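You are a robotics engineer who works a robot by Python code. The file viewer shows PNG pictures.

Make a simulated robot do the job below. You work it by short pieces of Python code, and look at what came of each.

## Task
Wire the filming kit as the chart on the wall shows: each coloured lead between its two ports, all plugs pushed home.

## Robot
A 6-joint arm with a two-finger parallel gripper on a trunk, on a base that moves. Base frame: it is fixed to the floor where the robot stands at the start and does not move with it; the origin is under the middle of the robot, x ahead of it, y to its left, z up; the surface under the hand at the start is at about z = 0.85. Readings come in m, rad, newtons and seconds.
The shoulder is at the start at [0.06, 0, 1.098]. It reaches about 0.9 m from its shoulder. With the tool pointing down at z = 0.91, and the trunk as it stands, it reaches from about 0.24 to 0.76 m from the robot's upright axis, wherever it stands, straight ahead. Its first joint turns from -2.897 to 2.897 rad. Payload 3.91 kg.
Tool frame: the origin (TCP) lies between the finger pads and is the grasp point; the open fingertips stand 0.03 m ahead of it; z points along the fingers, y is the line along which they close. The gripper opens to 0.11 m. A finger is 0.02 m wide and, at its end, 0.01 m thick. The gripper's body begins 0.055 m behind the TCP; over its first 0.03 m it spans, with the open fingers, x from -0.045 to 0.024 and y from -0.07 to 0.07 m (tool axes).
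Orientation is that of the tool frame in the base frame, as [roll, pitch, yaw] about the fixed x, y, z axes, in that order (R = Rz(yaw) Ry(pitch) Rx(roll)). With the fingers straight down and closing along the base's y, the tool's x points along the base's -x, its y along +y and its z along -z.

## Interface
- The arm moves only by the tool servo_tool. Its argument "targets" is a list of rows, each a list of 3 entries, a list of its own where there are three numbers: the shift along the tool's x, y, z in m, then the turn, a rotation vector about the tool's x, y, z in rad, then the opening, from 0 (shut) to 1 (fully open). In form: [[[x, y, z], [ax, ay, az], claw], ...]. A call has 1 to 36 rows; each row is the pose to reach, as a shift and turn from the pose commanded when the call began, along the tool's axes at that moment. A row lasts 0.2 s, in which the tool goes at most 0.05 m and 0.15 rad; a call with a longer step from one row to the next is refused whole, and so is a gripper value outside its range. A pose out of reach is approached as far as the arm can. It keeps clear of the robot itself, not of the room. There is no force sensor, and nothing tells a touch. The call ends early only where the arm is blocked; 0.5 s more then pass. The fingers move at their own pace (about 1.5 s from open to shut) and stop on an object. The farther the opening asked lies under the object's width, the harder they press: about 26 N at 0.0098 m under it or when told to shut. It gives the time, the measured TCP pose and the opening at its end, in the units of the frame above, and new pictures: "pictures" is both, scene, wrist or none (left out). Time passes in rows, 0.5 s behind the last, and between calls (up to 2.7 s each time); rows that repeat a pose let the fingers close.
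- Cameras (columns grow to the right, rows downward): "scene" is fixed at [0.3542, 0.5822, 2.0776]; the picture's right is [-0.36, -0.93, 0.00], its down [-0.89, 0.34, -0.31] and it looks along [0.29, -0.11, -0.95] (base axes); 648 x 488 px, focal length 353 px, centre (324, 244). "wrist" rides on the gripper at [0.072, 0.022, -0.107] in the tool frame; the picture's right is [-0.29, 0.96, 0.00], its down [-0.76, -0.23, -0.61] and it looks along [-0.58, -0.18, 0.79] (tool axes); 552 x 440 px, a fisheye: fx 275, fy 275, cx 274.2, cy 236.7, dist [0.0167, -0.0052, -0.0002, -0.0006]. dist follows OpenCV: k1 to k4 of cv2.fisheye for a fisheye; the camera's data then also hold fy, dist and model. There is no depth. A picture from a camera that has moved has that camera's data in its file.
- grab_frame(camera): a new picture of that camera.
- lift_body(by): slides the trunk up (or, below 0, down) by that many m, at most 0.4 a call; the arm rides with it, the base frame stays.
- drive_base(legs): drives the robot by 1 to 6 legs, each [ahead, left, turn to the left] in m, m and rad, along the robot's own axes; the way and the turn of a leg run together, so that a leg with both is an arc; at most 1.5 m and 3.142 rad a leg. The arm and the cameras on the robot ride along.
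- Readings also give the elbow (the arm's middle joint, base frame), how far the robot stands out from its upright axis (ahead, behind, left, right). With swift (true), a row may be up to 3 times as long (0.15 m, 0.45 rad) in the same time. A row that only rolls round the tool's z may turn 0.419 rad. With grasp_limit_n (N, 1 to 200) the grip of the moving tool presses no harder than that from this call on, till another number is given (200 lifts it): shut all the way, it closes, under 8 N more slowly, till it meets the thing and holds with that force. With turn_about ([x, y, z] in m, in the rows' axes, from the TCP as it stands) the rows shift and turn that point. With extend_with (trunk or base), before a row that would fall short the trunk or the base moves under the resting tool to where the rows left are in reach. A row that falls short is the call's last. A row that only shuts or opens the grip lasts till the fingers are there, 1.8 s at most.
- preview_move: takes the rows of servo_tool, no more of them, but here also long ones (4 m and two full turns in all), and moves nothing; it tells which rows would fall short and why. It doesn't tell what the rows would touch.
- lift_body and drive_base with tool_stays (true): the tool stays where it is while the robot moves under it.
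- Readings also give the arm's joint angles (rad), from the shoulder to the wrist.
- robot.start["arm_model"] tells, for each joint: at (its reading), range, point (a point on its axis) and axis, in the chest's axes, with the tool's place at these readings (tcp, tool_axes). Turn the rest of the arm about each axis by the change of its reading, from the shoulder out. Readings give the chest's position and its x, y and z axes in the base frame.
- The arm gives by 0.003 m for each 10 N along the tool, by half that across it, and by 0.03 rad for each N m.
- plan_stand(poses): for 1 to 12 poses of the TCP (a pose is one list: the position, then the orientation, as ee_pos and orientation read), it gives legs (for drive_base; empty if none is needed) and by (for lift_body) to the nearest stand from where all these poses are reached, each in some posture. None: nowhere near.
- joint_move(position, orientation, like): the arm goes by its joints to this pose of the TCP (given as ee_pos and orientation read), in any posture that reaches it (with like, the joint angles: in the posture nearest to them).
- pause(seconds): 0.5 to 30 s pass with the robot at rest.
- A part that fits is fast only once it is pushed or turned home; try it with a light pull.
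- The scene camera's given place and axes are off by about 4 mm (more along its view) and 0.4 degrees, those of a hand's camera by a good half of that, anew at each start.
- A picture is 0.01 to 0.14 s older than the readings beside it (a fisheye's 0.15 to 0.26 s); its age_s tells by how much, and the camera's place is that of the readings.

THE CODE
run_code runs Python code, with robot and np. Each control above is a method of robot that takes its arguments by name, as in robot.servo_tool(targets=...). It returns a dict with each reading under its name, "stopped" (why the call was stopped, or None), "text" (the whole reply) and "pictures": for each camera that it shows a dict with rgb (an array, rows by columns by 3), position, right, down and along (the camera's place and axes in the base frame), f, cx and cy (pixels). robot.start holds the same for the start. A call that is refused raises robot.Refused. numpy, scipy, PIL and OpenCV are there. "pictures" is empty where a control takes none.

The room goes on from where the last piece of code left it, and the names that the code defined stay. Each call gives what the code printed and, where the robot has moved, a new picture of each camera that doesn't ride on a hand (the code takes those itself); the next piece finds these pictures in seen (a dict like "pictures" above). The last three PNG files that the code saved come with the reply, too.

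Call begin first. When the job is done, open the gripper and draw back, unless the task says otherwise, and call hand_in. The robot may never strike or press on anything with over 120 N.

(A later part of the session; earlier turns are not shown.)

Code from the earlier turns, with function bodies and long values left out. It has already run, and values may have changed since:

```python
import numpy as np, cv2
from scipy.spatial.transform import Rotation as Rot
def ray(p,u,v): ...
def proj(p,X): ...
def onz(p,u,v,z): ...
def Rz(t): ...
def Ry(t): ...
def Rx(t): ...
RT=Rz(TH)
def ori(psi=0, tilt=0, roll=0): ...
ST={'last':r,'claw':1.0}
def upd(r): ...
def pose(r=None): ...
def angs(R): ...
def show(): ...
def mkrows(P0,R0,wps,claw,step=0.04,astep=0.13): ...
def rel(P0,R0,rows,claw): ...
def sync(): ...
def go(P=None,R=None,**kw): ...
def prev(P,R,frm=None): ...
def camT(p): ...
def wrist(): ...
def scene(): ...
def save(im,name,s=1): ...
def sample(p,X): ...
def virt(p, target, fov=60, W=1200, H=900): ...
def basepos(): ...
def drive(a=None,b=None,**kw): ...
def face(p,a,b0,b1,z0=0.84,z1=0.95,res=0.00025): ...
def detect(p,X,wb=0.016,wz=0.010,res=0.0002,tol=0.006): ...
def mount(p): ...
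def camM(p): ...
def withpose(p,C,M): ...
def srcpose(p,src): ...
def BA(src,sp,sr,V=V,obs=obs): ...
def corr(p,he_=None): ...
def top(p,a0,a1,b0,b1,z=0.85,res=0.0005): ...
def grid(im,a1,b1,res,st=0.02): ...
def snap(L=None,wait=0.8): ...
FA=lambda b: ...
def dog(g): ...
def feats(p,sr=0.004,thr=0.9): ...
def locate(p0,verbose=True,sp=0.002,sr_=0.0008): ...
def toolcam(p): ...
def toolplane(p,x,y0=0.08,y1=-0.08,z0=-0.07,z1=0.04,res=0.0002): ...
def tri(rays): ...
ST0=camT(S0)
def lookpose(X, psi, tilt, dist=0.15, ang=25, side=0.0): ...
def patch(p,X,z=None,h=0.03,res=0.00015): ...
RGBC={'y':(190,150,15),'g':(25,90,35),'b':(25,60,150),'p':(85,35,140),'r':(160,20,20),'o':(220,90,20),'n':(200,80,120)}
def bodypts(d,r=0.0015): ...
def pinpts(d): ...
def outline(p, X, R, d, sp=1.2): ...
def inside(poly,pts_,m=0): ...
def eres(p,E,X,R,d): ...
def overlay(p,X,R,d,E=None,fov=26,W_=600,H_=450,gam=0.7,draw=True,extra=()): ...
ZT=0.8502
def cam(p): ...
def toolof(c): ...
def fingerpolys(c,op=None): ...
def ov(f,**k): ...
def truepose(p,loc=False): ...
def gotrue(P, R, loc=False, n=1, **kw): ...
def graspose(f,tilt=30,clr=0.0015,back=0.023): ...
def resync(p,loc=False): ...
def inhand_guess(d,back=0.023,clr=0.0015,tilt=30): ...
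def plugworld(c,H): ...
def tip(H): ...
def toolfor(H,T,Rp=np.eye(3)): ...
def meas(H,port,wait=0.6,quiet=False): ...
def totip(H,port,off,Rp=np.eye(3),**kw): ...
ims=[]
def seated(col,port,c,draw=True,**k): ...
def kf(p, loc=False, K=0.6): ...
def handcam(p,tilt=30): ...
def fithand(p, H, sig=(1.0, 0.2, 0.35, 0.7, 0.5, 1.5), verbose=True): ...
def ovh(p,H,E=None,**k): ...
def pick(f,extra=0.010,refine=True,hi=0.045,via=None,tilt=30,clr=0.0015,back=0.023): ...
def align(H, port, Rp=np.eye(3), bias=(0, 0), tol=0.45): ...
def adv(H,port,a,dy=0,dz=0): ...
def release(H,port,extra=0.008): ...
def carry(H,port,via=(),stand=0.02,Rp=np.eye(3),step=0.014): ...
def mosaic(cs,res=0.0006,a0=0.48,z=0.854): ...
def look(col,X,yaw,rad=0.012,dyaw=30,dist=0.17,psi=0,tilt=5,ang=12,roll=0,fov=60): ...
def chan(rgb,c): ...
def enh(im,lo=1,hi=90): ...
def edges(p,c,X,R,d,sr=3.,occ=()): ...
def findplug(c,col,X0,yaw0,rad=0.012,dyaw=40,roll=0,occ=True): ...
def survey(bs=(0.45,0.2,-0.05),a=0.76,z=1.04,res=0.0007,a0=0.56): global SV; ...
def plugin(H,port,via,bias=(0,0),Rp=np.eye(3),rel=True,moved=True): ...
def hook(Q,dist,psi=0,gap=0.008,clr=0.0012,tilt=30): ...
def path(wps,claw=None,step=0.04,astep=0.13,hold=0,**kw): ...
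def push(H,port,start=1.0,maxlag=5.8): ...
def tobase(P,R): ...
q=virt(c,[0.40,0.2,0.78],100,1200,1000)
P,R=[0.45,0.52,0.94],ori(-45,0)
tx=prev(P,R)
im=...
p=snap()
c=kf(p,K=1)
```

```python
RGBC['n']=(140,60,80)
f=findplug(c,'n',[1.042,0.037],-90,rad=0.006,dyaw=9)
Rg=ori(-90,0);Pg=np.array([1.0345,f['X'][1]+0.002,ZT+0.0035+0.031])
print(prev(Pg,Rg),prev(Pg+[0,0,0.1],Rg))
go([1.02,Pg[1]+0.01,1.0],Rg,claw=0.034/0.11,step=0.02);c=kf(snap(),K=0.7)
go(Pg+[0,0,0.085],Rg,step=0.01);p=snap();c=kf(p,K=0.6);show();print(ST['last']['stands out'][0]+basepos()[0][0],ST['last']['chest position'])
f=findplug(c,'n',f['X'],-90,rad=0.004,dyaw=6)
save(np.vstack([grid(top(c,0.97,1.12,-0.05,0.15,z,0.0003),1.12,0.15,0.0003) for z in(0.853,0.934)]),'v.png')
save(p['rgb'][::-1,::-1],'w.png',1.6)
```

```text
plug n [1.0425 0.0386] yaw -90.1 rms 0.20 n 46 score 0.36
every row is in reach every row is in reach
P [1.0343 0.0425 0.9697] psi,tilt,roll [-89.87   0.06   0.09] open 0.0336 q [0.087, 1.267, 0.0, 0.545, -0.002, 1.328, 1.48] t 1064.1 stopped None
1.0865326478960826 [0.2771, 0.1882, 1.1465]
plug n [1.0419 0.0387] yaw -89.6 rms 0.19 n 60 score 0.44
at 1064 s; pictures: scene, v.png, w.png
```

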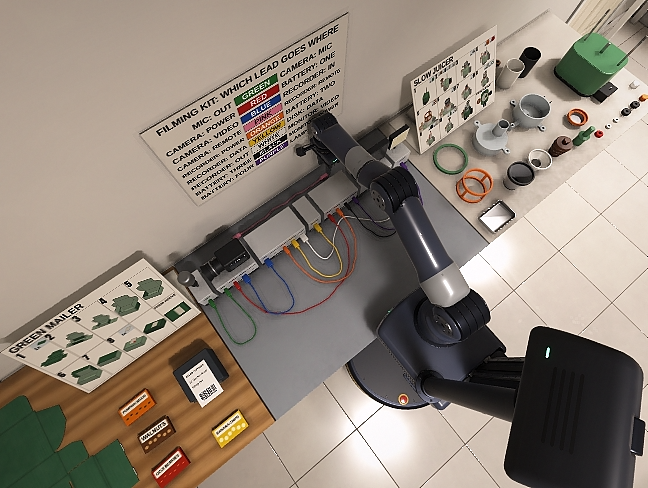

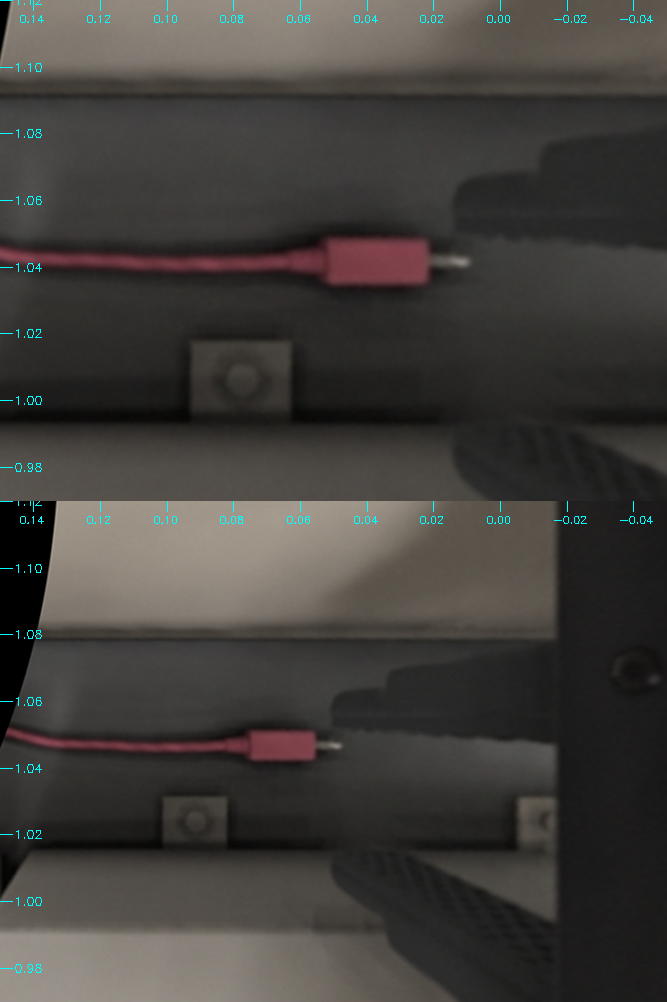

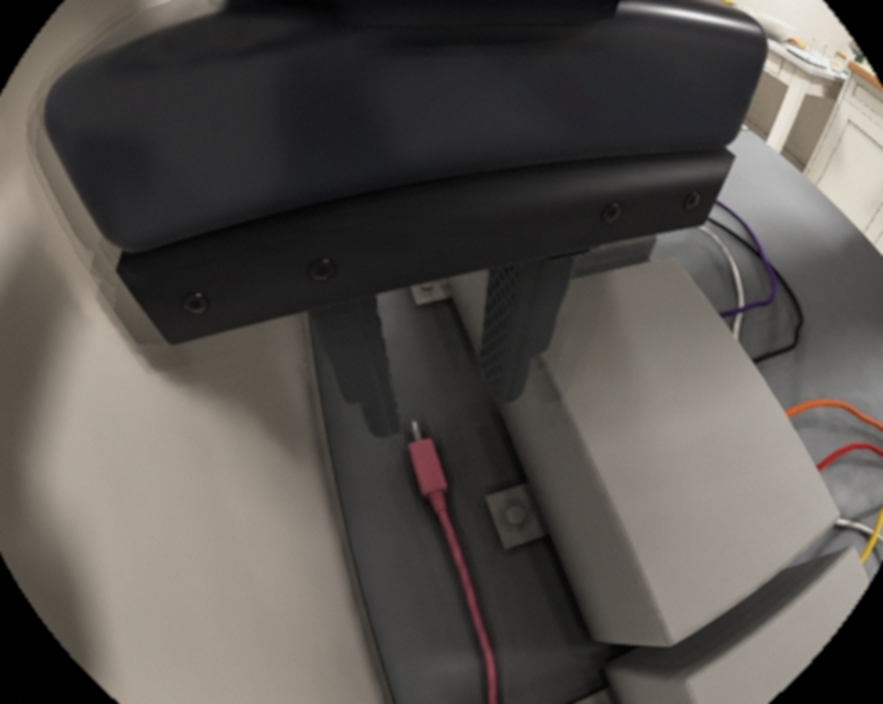

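```python
go(Pg+[0,0,0.04],Rg,step=0.01);c=kf(snap(wait=0.5),K=0.5);print(toolof(c)[0])
go(Pg+[0,0,0.012],Rg,step=0.008);c=kf(snap(wait=0.5),K=0.5);print(toolof(c)[0])
f=findplug(c,'n',f['X'],-90,rad=0.004,dyaw=6)
im0=overlay(c,f['X'],f['R'],f['d'],fov=50,W_=500,H_=450)
gap=toolof(c)[0][0]+0.0168-(f['X'][0]+0.00625);print('far finger gap',gap)
if gap>0.0015:
    go(Pg,Rg,step=0.004);c=cam(snap(wait=0.5));print(toolof(c)[0])
    go(claw=0.0,hold=2);p=snap();c=cam(p);show()
    save(np.hstack([im0,overlay(c,f['X'],f['R'],f['d'],fov=50,W_=500,H_=450,draw=False)]),'v.png')
```

```text
[1.0343 0.0407 0.9242]
[1.0341 0.0414 0.8967]
plug n [1.0418 0.0389] yaw -89.2 rms 0.25 n 84 score 0.46
far finger gap 0.0028263455863388742
[1.0358 0.041  0.8846]
P [1.0358 0.0418 0.8841] psi,tilt,roll [-89.99  -0.17  -0.09] open 0.0119 q [0.089, 1.403, 0.0, 0.527, 0.003, 1.213, 1.48] t 1071.9 stopped None
at 1072 s; pictures: scene, v.png
```

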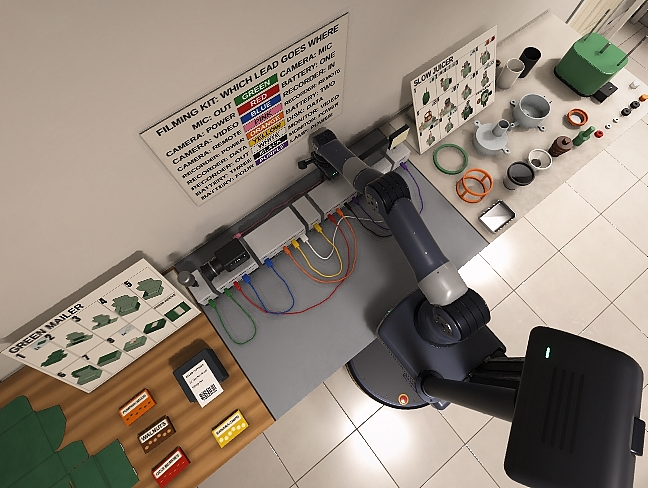

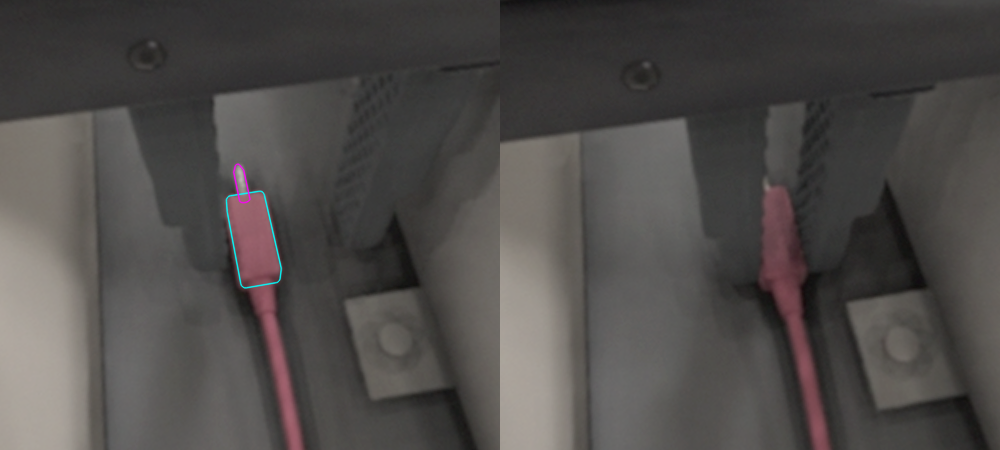

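```python
GP=np.array([[x,y,z] for x in(-0.045,0.03) for y in(-0.054,0.054) for z in(-0.055,-0.12)]+[[x,y,z] for x in(0.05,0.10) for y in(0,0.045) for z in(-0.09,-0.14)]+[[x,y,0.031] for x in(-0.031,0.011) for y in(-0.017,0.017)])
def ext(P,R): return max((P+GP@R.T)[:,0].max(),(P-0.205*R[:,2])[0]+0.047)
wps=[(np.array([1.033,0.045,0.93]),ori(-90,0)),(np.array([1.028,0.07,1.0]),ori(-90,0)),(np.array([1.018,0.12,1.10]),ori(-80,25)),(np.array([1.02,0.17,1.22]),ori(-50,50)),(np.array([1.04,0.20,1.33]),ori(-30,55)),(np.array([1.04,0.20,1.41]),ori(-30,57))]
P0,R0=ST['cmd'];rows=mkrows(P0,R0,wps,0,0.04,0.15)
print(np.array([ext(P,R) for P,R in rows]).round(3))
tx=robot.preview_move(targets=rel(P0,R0,rows,0))['text'];print(tx)
if 'every row' in tx:
    path(wps[:3],step=0.012,astep=0.06);show();print(ST['last']['stands out'][0]+basepos()[0][0])
    path(wps[3:5],step=0.012,astep=0.06);show();print(ST['last']['stands out'][0]+basepos()[0][0])
    p=snap();save(p['rgb'][::-1,::-1],'w.png',1.5)
    s=scene();save(s['rgb'][100:300,200:440],'s.png',4)
```

```text
[1.088 1.087 1.084 1.082 1.081 1.079 1.077 1.074 1.072 1.069 1.065 1.059 1.061 1.07  1.078 1.086 1.086 1.086]
every row is in reach
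P [1.0184 0.1195 1.1012] psi,tilt,roll [-80.    25.15  -0.08] open 0.0119 q [-0.168, 1.052, 0.0, 0.628, -0.44, 1.47, 1.611] t 1077.3 stopped None
1.0675326478960825
P [1.0397 0.2006 1.3296] psi,tilt,roll [-30.12  55.23   0.12] open 0.0119 q [-0.346, 0.686, 0.0, 0.798, -0.794, 1.068, 1.049] t 1082.0 stopped None
1.0675326478960825
at 1083 s; pictures: scene, w.png, s.png
```

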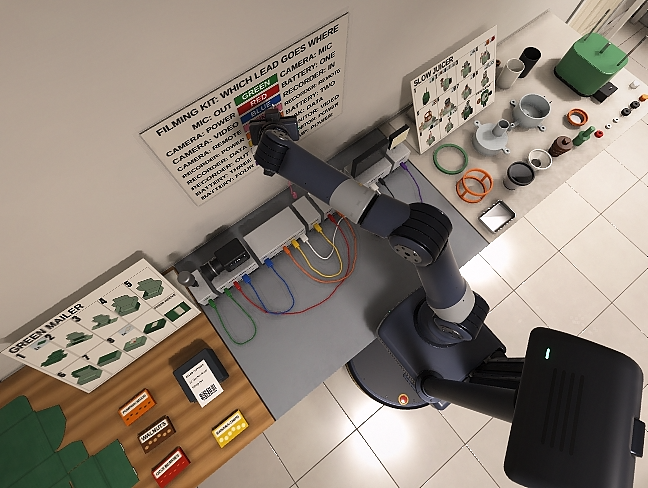

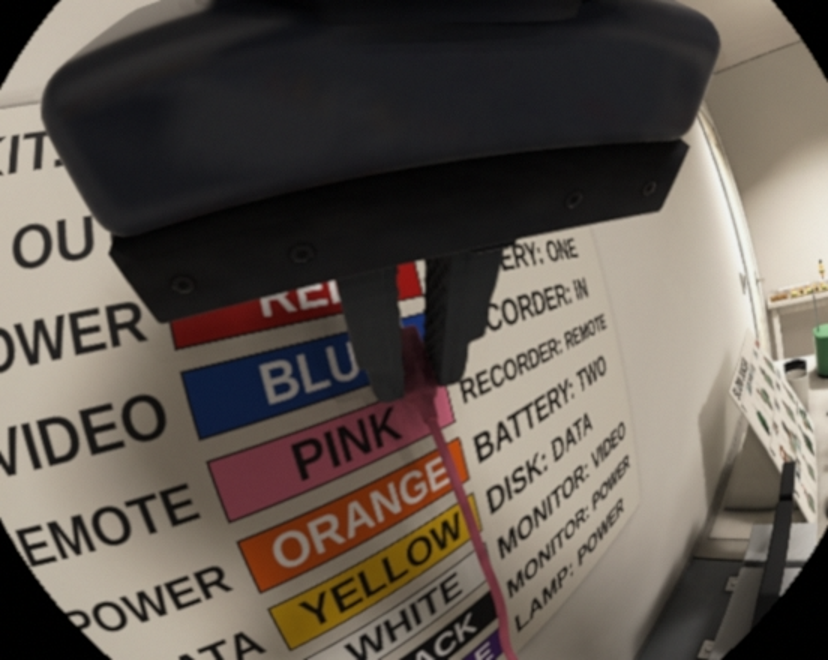

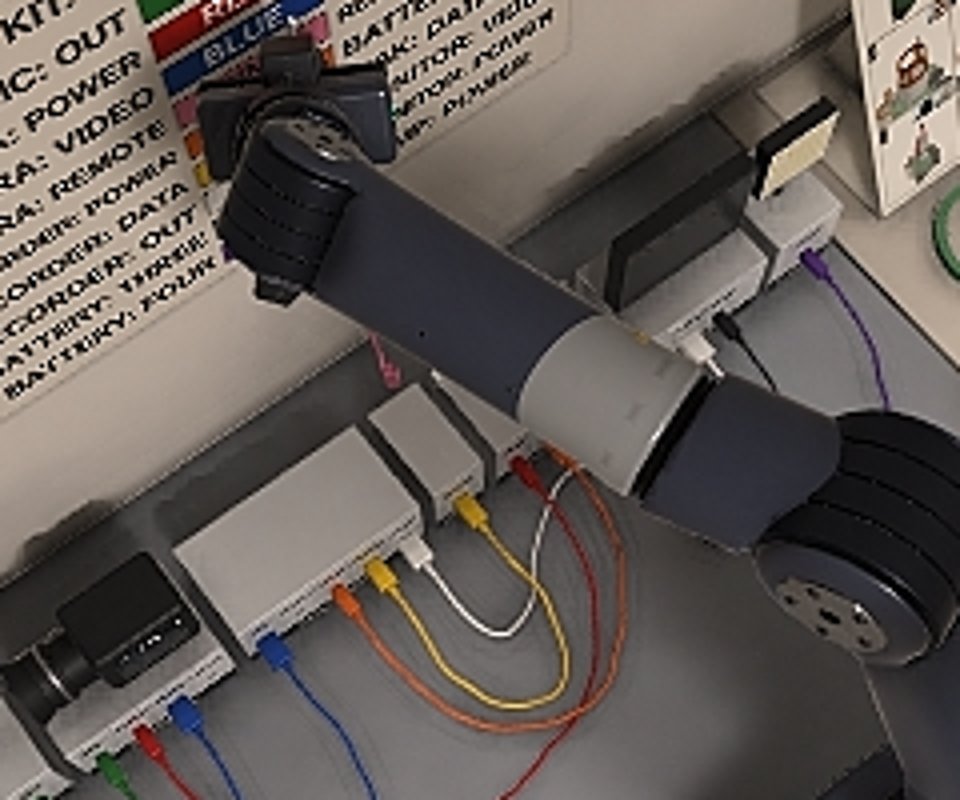

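```python
go([1.04,0.2,1.42],ori(-30,57),step=0.01);upd(robot.pause(seconds=1))
path([(np.array([1.02,0.205,1.425]),ori(-30,57))],step=0.005)
path([(np.array([0.85,0.25,1.42]),ori(-40,55)),(np.array([0.75,0.30,1.41]),ori(-60,50))],step=0.012,astep=0.06);upd(robot.pause(seconds=2));show()
s=scene();im1=s['rgb'][130:380,180:480]
drive(0.2,0.24);upd(robot.pause(seconds=2));show()
s=scene();im2=s['rgb'][130:380,180:480]
save(np.hstack([im1,im2]),'s.png',3)
```

```text
P [0.7474 0.3008 1.4105] psi,tilt,roll [-60.09  50.08  -0.06] open 0.0119 q [-0.857, 0.387, 0.0, 0.956, -0.906, 1.97, 1.604] t 1098.9 stopped None
base (array([0.203 , 0.2356]), 0.0030000000000000027) None
P [0.6339 0.4375 1.4109] psi,tilt,roll [-59.88  50.08  -0.02] open 0.0119 q [-0.857, 0.387, 0.0, 0.956, -0.906, 1.97, 1.604] t 1103.0 stopped None
at 1103 s; pictures: scene, s.png
```

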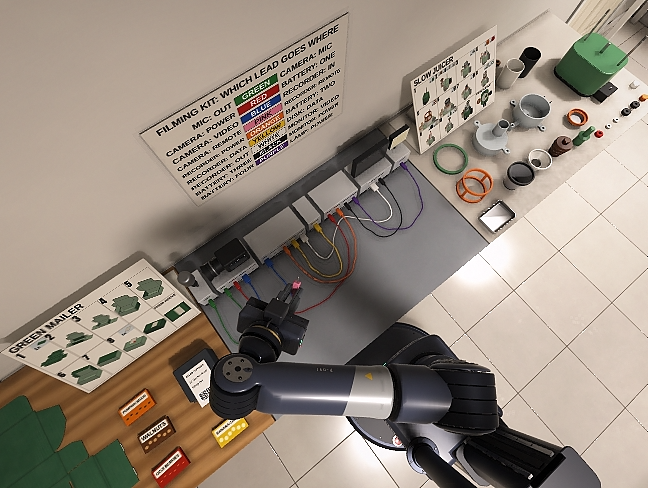

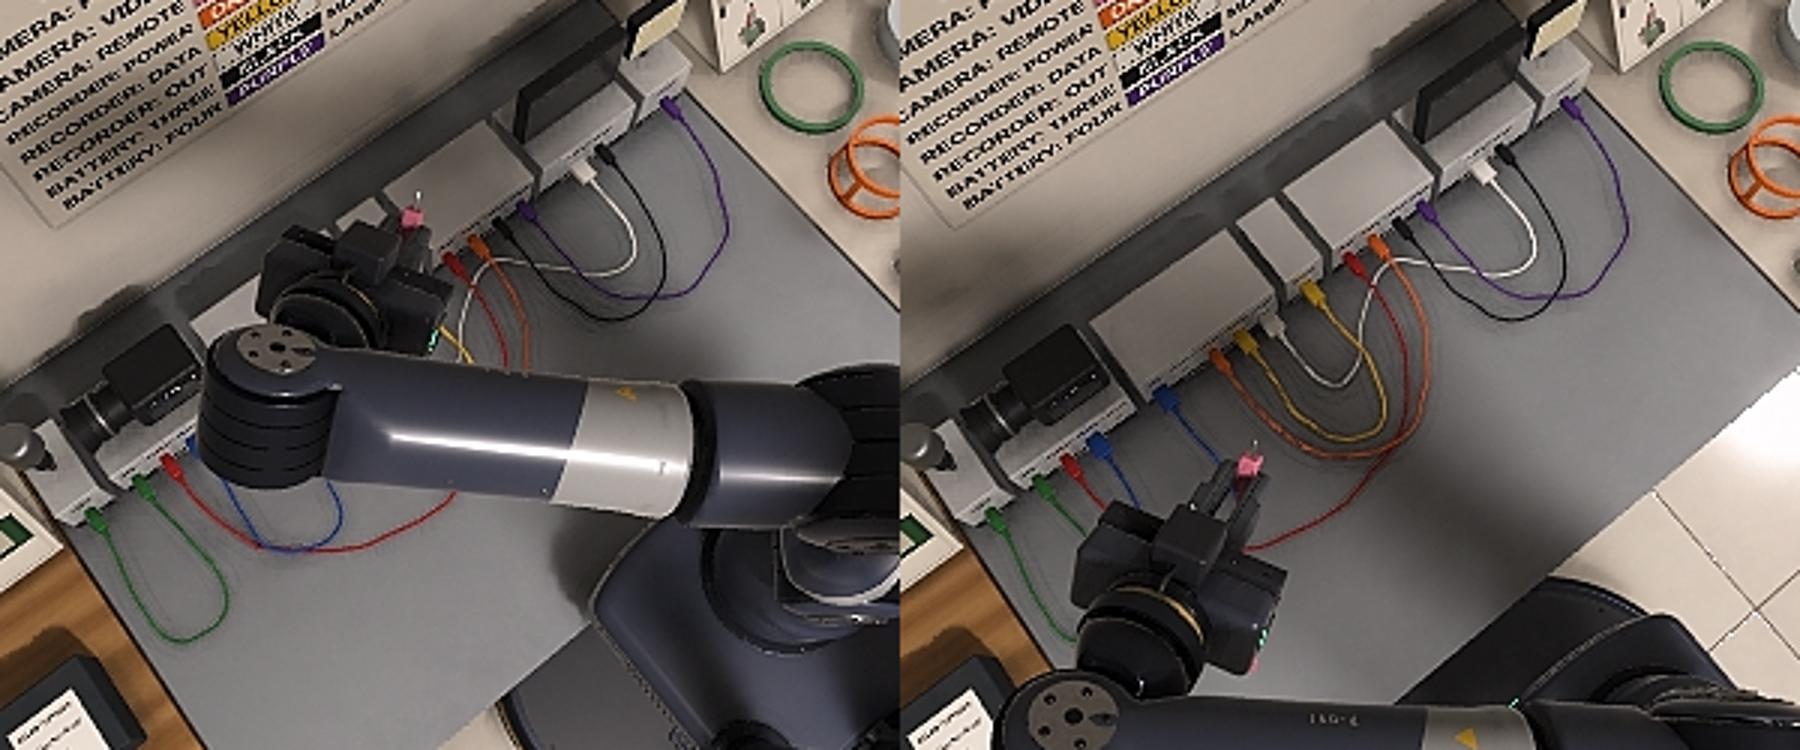

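```python
wps=[(np.array([0.60,0.47,1.36]),ori(-75,30)),(np.array([0.585,0.49,1.335]),ori(-85,10))]
P0,R0=ST['cmd'];print(robot.preview_move(targets=rel(P0,R0,mkrows(P0,R0,wps,0),0))['text'])
path(wps,step=0.006,astep=0.04);upd(robot.pause(seconds=8));show()
ims=[]
for i in range(3):
    p=snap(wait=0.5);ims.append(p['rgb'][::-1,::-1][150:440,120:450])
save(np.hstack(ims),'w.png',1.6)
```

```text
would fall short: row 2, 3, 4 (row 2: joint 5 at its end (1 is at the shoulder); short by 0.008 m and 0.052 rad; another posture of the arm reaches the last pose; with extend_with the robot looks for a place from which the rows are in reach)
time_s: 1107.7
ee_pos: [0.4626, 0.6114, 1.3868]
orientation: [3.115, 0.73, 2.269]
opening: 0.0119
joint angles: [-0.848, 0.396, 0.0, 0.949, -0.742, 2.007, 1.752]
elbow: [0.2306, 0.4077, 1.4946]
out of reach, approached as far as the arm can: row 6 (row 6: joint 5 at its end (1 is at the shoulder); short by 0.005 m and 0.035 rad)
joints allow a turn about the tool's z of: [1.222, -4.712]
trunk travel left (down, up): [-0.587, 0.003]
robot x, y, heading: [0.1267, 0.284, 0.295]
stands out: [0.457, 0.296, 0.403, 0.296]
chest position: [0.1269, 0.2873, 1.1465]
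chest axes: [[0.9572, 0.2896, -0.0003], [-0.2896, 0.9572, -0.0011], [0.0, 0.0012, 1.0]] 
wanted [0.585 0.49  1.335] [-85.  10.   0.] got [0.619  0.4524 1.3868] [-65.71    41.836    1.1353]
Traceback (most recent call last):
  File "code83", line 4, in <module>
    path(wps,step=0.006,astep=0.04);upd(robot.pause(seconds=8));show()
    ~~~~^^^^^^^^^^^^^^^^^^^^^^^^^^^
  File "code64", line 17, in path
    raise RuntimeError('move fell short')
RuntimeError: move fell short
at 1108 s; pictures: scene
```

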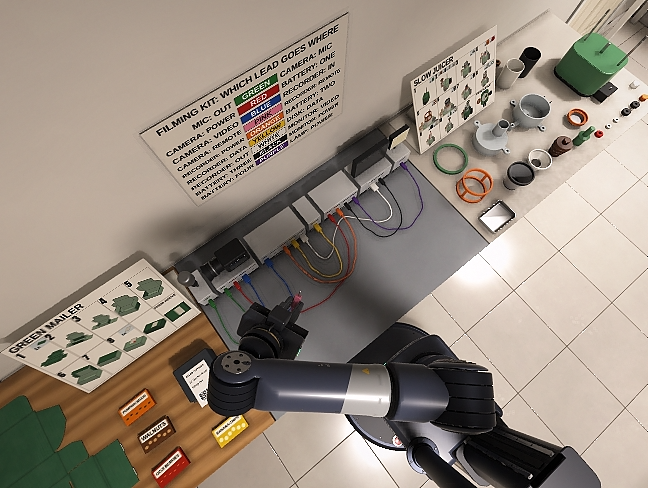

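```python
def safe(wps,**k):
    P0,R0=ST['cmd'];tx=robot.preview_move(targets=rel(P0,R0,mkrows(P0,R0,wps,0,0.05,0.15),0))['text']
    if 'every row' not in tx: print(tx);return False
    return path(wps,**k)
if safe([(np.array([0.605,0.47,1.36]),ori(-58,48)),(np.array([0.595,0.49,1.335]),ori(-58,48))],step=0.005,astep=0.04):
    upd(robot.pause(seconds=10));show()
lay=[(np.array([0.595,0.49,1.28]),ori(-62,45)),(np.array([0.595,0.44,1.23]),ori(-70,40)),(np.array([0.59,0.33,1.12]),ori(-85,30)),(np.array([0.585,0.2,0.99]),ori(-90,15)),(np.array([0.585,0.13,0.92]),ori(-90,0)),(np.array([0.585,0.115,0.8852]),ori(-90,0))]
P0,R0=ST['cmd'];print(robot.preview_move(targets=rel(P0,R0,mkrows(P0,R0,lay,0,0.05,0.15),0))['text'])
ims=[]
for i in range(3):
    upd(robot.pause(seconds=0.5));s=scene();ims.append(s['rgb'][270:400,220:360])
save(np.hstack(ims),'s.png',4)
```

```text
P [0.5948 0.4908 1.3367] psi,tilt,roll [-58.23  47.73  -0.14] open 0.0119 q [-0.986, 0.412, 0.0, 1.124, -0.791, 1.911, 1.845] t 1124.1 stopped None
every row is in reach
at 1126 s; pictures: scene, s.png
```

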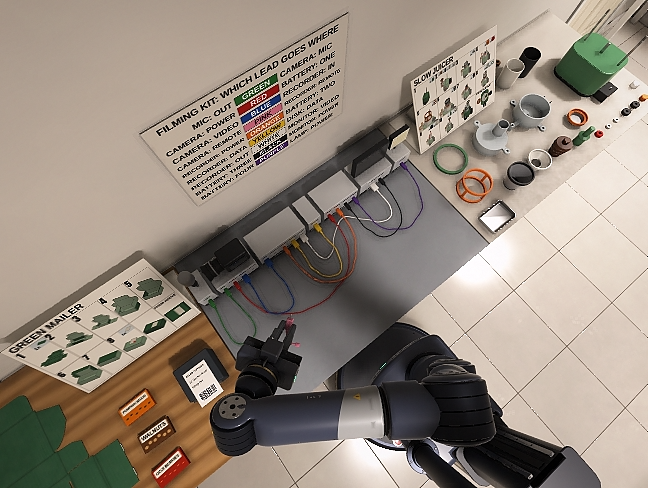

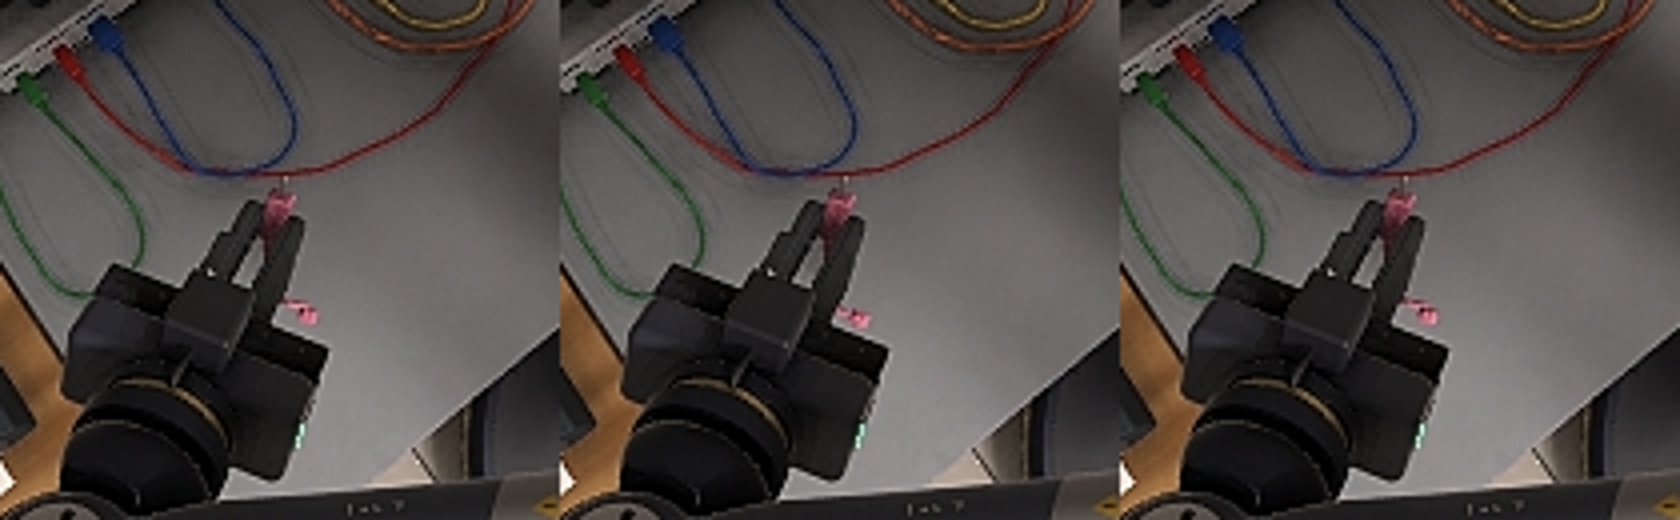

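```python
lay=[(np.array([0.595,0.49,1.305]),ori(-60,46)),(np.array([0.595,0.465,1.27]),ori(-64,44)),(np.array([0.595,0.42,1.23]),ori(-70,40)),(np.array([0.59,0.31,1.12]),ori(-85,30)),(np.array([0.585,0.18,0.99]),ori(-90,15)),(np.array([0.585,0.11,0.92]),ori(-90,0))]
if safe(lay,step=0.009,astep=0.05):
    c=kf(snap(),K=1)
    go([0.585,0.095,0.895],ori(-90,0),step=0.008);c=kf(snap(wait=0.5),K=0.5)
    go([0.585,0.093,0.8855],ori(-90,0),step=0.004);show()
    go(claw=0.03/0.11,hold=2);go([0.585,0.093,0.95],step=0.015)
    go([0.66,0.12,1.02],ori(-30,0))
    upd(robot.lift_body(by=-0.15,tool_stays=True));sync()
    survey(bs=(0.45,0.12),a=0.68,a0=0.48);
```

```text
P [0.5862 0.0941 0.8858] psi,tilt,roll [-90.16   0.06  -0.09] open 0.0119 q [0.422, 0.838, 0.0, 1.913, -0.003, 0.391, 1.157] t 1147.7 stopped None
at 1161 s; pictures: scene, survey.png
```

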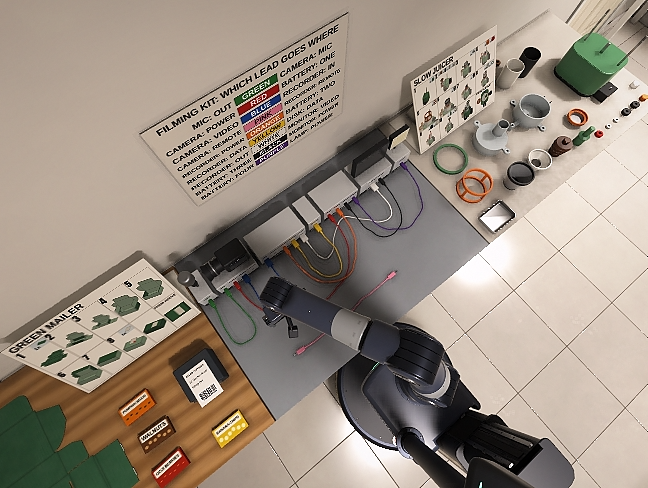

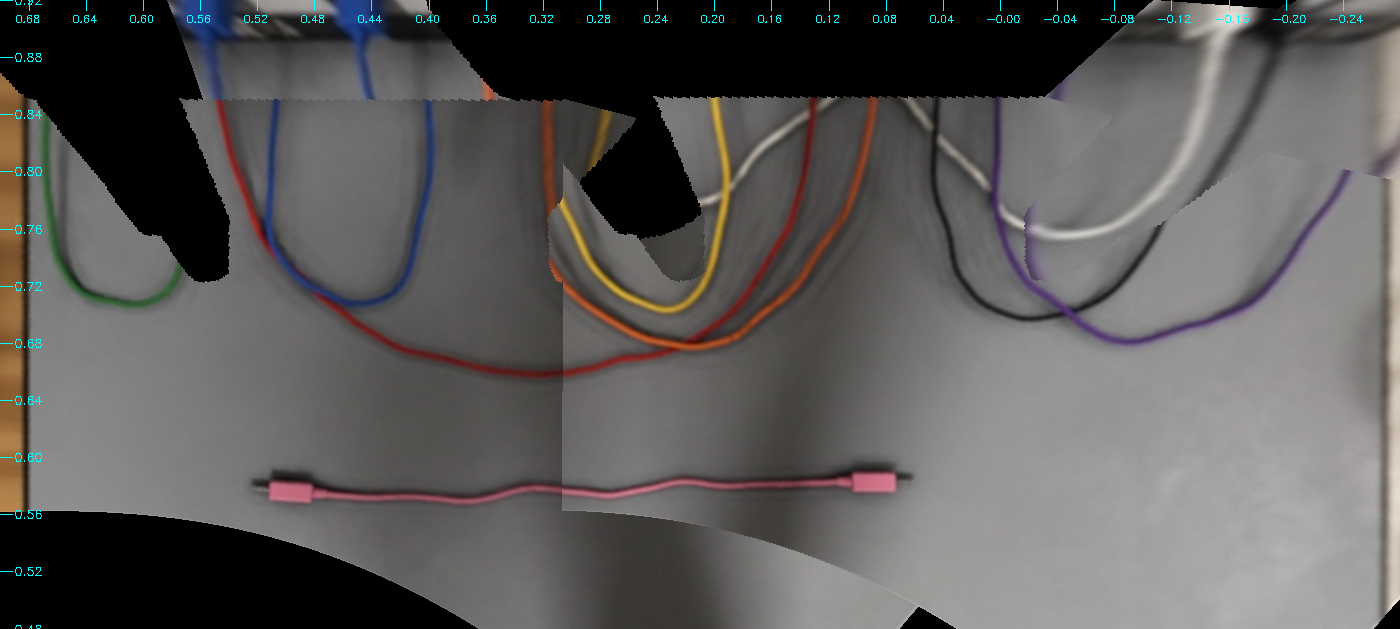

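```python
RGBC['n']=(200,90,115)
f=look('n',[0.576,0.496],86)
port='CAM.REMOTE';ok=False
if f['rms']<0.26:
    H=pick(f,extra=0.012)
    if abs(H['p0']['open']-0.0118)<0.0006:
        ok=plugin(H,port,[(np.array([0.585,0.53,0.925]),ori(85,30)),(np.array([0.665,0.52,0.945]),ori(62,30)),(np.array([0.74,0.49,0.95]),ori(32,30)),(np.array([0.79,0.466,0.945]),ori(5,30))])
if ok: survey(bs=(0.45,0.15),a=0.70,a0=0.48);
```

```text
plug n [0.5755 0.4972] yaw 86.2 rms 0.16 n 74 score 0.57
plug n [0.5767 0.495 ] yaw 86.7 rms 0.24 n 73 score 0.47
plug n [0.5762 0.4947] yaw 86.7 rms 0.20 n 74 score 0.45
grasp: open 0.0118 LC height mm 2.6 P-Pg [-1.1  0.9  1. ] [-0.8  2.3  1.1]
hand fit [-1.19  0.15 -0.5  -0.02  0.    0.28  0.43] n 43 rms 0.20 tip shift [-1.19  0.29 -0.5 ]
loc n 10 rms 0.08 d mm [-1.68  0.09 -0.24] mrad [ 1.   0.1 -1.9] sd [0.12 0.29 0.15]
hand fit [-0.73 -0.13  0.16 -0.03 -1.16  0.13  0.25] n 45 rms 0.20 tip shift [-0.74 -0.06  0.75]
plug moved in the grip? 0.0118
at 1180 s; pictures: scene, look.png, pick.png, v.png
```

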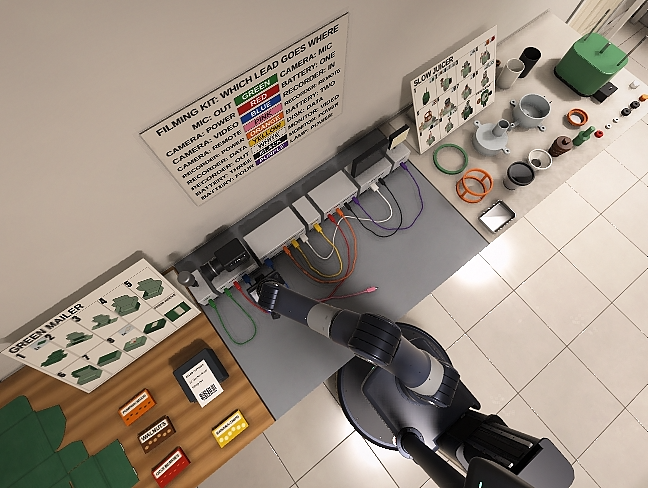

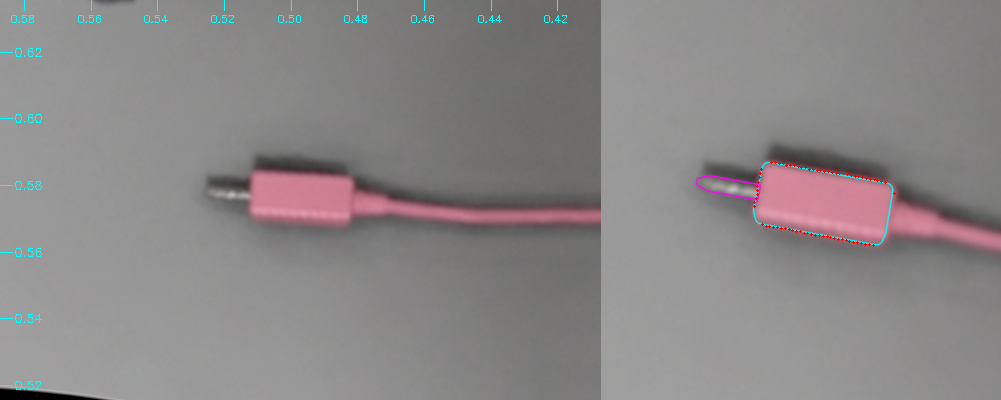

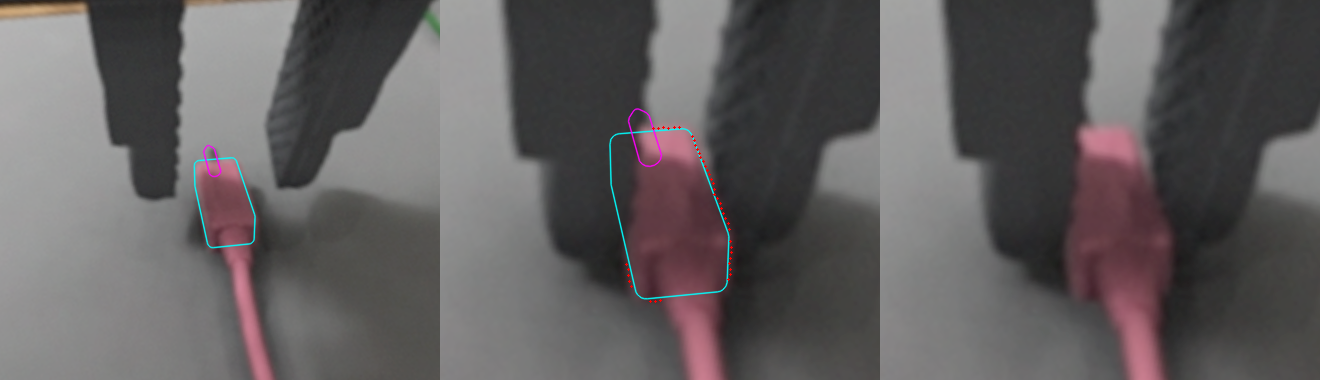

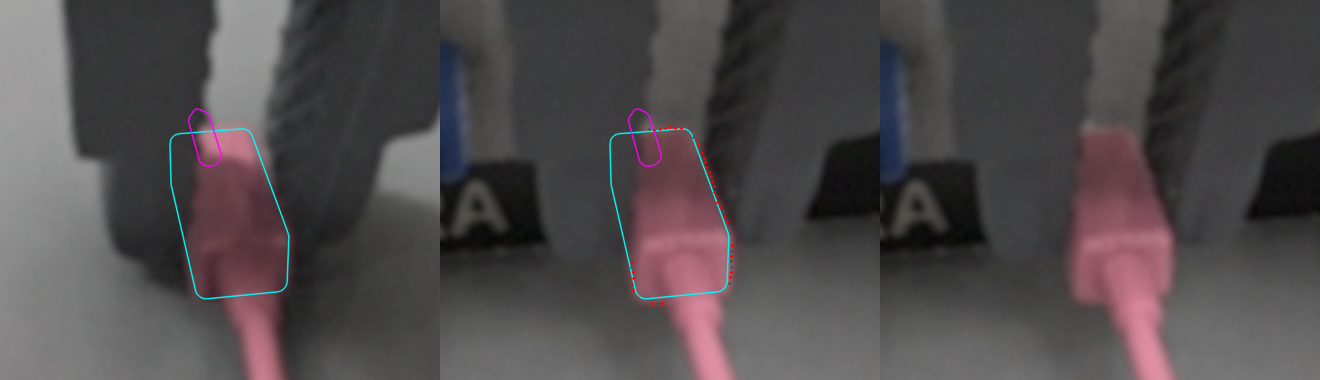

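```python
p,c,e=align(H,port);im0=ovh(p,H,draw=False)
ok,p=push(H,port)
H2=fithand(p,H,sig=(3,0.3,0.35,1,2,1))
save(np.hstack([im0,ovh(p,H,H2['E'])]),'v.png')
```

```text
aligned after 3 tip [-2.2   0.11  0.01] off [0.68 0.24 0.09] n 20 [-0.33 29.74 -0.1 ]
 aim 1.0 tip [0.16 0.07 0.16] lag 0.8 tilt 29.74 n 19
 aim 3.5 tip [2.68 0.06 0.01] lag 0.8 tilt 29.63 n 19
 aim 6.0 tip [ 4.48  0.08 -0.01] lag 1.5 tilt 29.57 n 19
 aim 8.5 tip [6.49 0.08 0.  ] lag 2.0 tilt 29.53 n 20
 aim 11.0 tip [7.85 0.1  0.01] lag 3.1 tilt 29.28 n 20
 aim 13.5 tip [ 9.16  0.09 -0.02] lag 4.3 tilt 29.24 n 20
 aim 15.0 tip [9.77 0.09 0.  ] lag 5.2 tilt 29.14 n 20
 aim 16.6 tip [10.46  0.1  -0.02] lag 6.1 tilt 29.10 n 20
 aim 17.3 tip [13.14  0.1  -0.02] lag 4.1 tilt 29.26 n 20
 aim 18.9 tip [14.32  0.11 -0.05] lag 4.6 tilt 29.20 n 20
 aim 20.1 tip [14.31  0.13 -0.1 ] lag 5.8 tilt 28.94 n 20
stop at 14.31 of 14.0 HOME
 aim 14.6 tip [14.31  0.09 -0.01] lag 0.3 tilt 29.59 n 20
hand fit [-0.73 -0.12  0.08 -0.17 -1.61  0.14  0.36] n 46 rms 0.19 tip shift [-0.74 -0.05  0.88]
at 1197 s; pictures: scene, v.png
```

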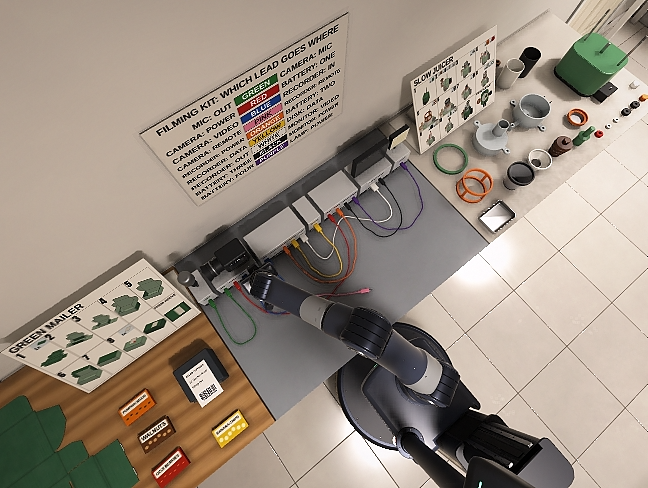

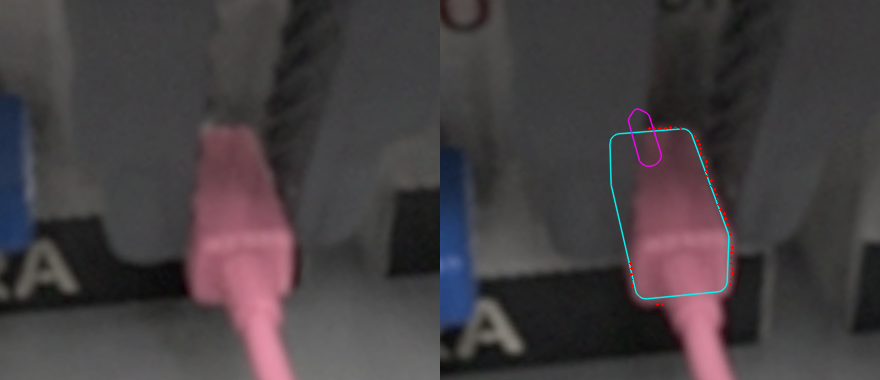

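```python
release(H,port)
survey(bs=(0.45,0.2),a=0.70,a0=0.48);
X=onz(ST0,364,290.5,0.856);print(X)
f=look('n',X,-115,rad=0.015)
```

```text
aim 12.9 tip [14.31  0.11  0.06] lag -1.4 tilt 29.93 n 20
 aim 18.8 tip [14.33  0.12 -0.03] lag 4.5 tilt 29.32 n 20
 aim 14.5 tip [14.32  0.14  0.03] lag 0.2 tilt 29.81 n 20
held the pull final 14.32
[0.6033 0.205  0.856 ]
plug n [0.5997 0.2004] yaw -117.2 rms 0.21 n 75 score 0.51
at 1211 s; pictures: scene, survey.png, look.png
```

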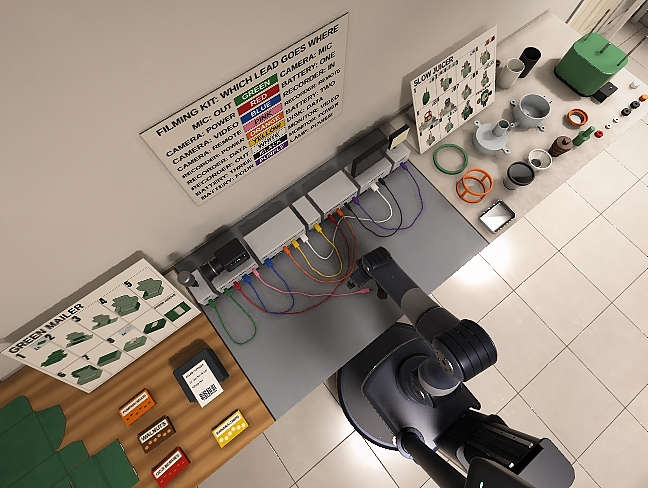

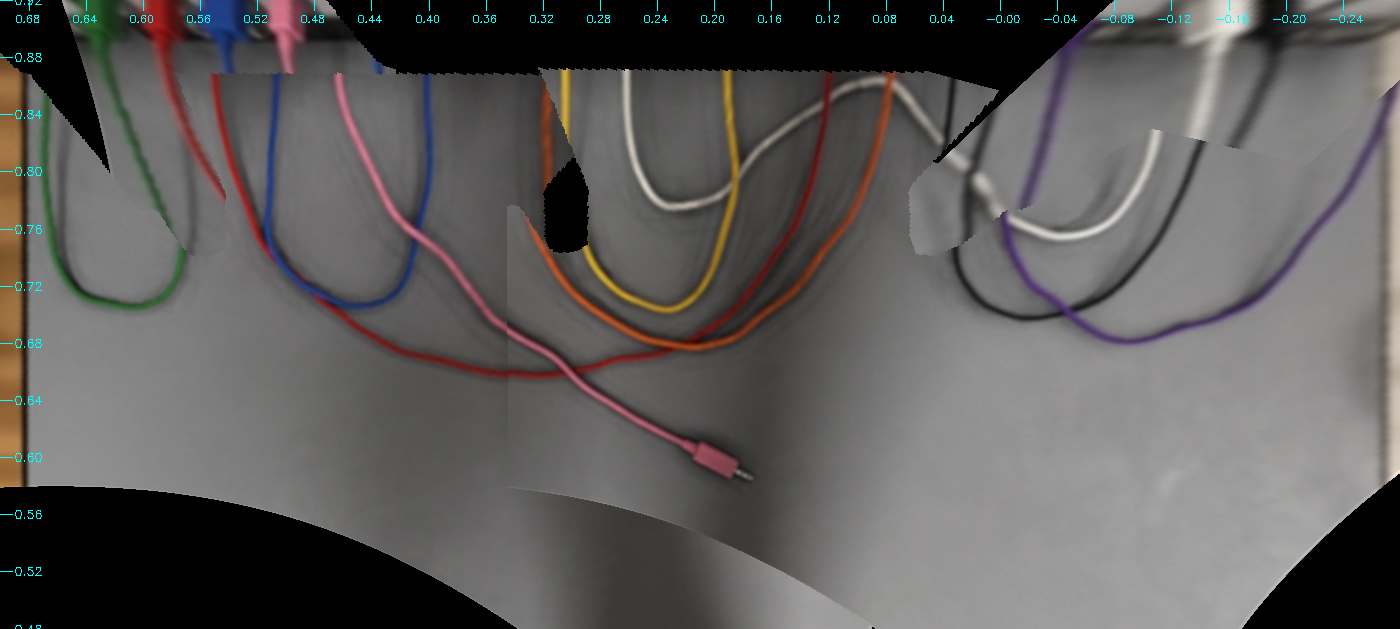

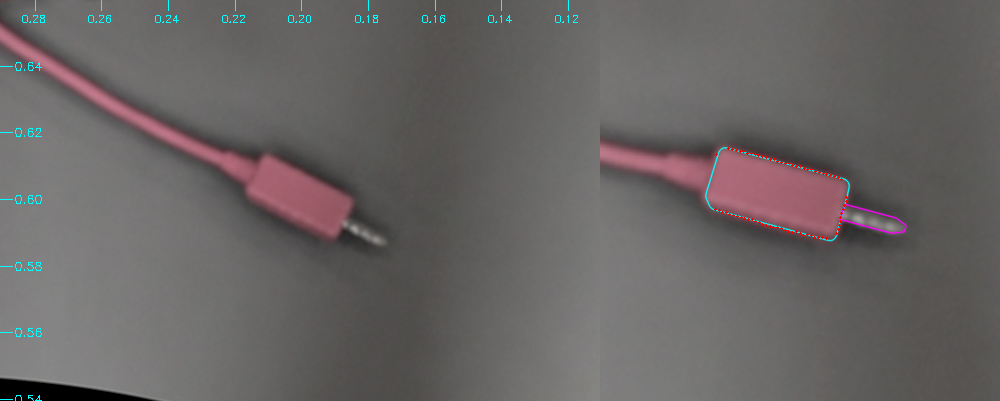

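```python
H=pick(f,extra=0.012)
port='REC.REMOTE';ok=False
if abs(H['p0']['open']-0.0118)<0.0006:
    P0,R0=ST['cmd'];go(P0+[0.005,0.006,0.004],step=0.005)
    p,c=carry(H,port,[(np.array([0.645,0.235,0.935]),ori(-100,30)),(np.array([0.73,0.30,0.95]),ori(-55,30)),(np.array([0.79,0.365,0.948]),ori(-8,30))])
    H2=fithand(p,H,sig=(2,0.15,0.35,0.6,1.5,0.5));ims=[ovh(H['p0'],H),ovh(p,H)]
    if np.abs(H['R'].T@(tip(H2)-tip(H))).max()<0.001:
        p,c,e=align(H,port);ims.append(ovh(p,H,draw=False))
        ok,p=push(H,port)
        H2=fithand(p,H,sig=(3,0.3,0.35,1,2,1));ims.append(ovh(p,H,H2['E']))
    save(np.hstack(ims),'v.png')
```

```text
plug n [0.6013 0.2008] yaw -117.0 rms 0.23 n 72 score 0.47
plug n [0.6011 0.2012] yaw -116.7 rms 0.22 n 73 score 0.46
grasp: open 0.0118 LC height mm 1.2 P-Pg [ 0.1  0.4 -0.3] [ 0.1  0.6 -0.3]
hand fit [-1.06 -0.01 -0.04  0.05 -0.01  0.    0.53] n 40 rms 0.15 tip shift [-1.06 -0.01 -0.04]
loc n 5 rms 0.06 d mm [-1.16 -0.05  0.11] mrad [-0.2  0.  -0. ] sd [0.15 0.22 0.17]
hand fit [-0.21  0.02  0.02  0.01 -0.59  0.01  0.51] n 41 rms 0.13 tip shift [-0.21  0.02  0.31]
aligned after 3 tip [-1.09 -0.31 -0.44] off [-0.69 -0.05  0.29] n 13 [-0.05 29.9  -0.02]
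 aim 1.0 tip [ 1.28 -0.83 -0.4 ] lag -0.3 tilt 29.89 n 13
 aim 3.5 tip [ 3.05  0.05 -0.07] lag 0.4 tilt 29.89 n 14
 aim 6.0 tip [ 5.08  0.01 -0.1 ] lag 0.9 tilt 30.29 n 14
 aim 8.5 tip [ 7.75  0.03 -0.08] lag 0.7 tilt 30.10 n 13
 aim 11.0 tip [ 8.85  0.01 -0.11] lag 2.1 tilt 29.96 n 13
 aim 13.5 tip [ 9.99  0.01 -0.13] lag 3.5 tilt 29.72 n 13
 aim 15.8 tip [13.77 -0.03 -0.12] lag 2.0 tilt 29.97 n 14
 aim 18.3 tip [14.24 -0.05 -0.15] lag 4.1 tilt 29.68 n 14
 aim 20.0 tip [14.25 -0.04 -0.16] lag 5.8 tilt 29.53 n 14
stop at 14.25 of 14.0 HOME
 aim 14.6 tip [14.25 -0.05 -0.11] lag 0.3 tilt 30.10 n 14
hand fit [-0.5  -0.04  0.05  0.06 -1.5  -0.21  0.45] n 42 rms 0.15 tip shift [-0.51 -0.15  0.8 ]
at 1245 s; pictures: scene, pick.png, v.png
```

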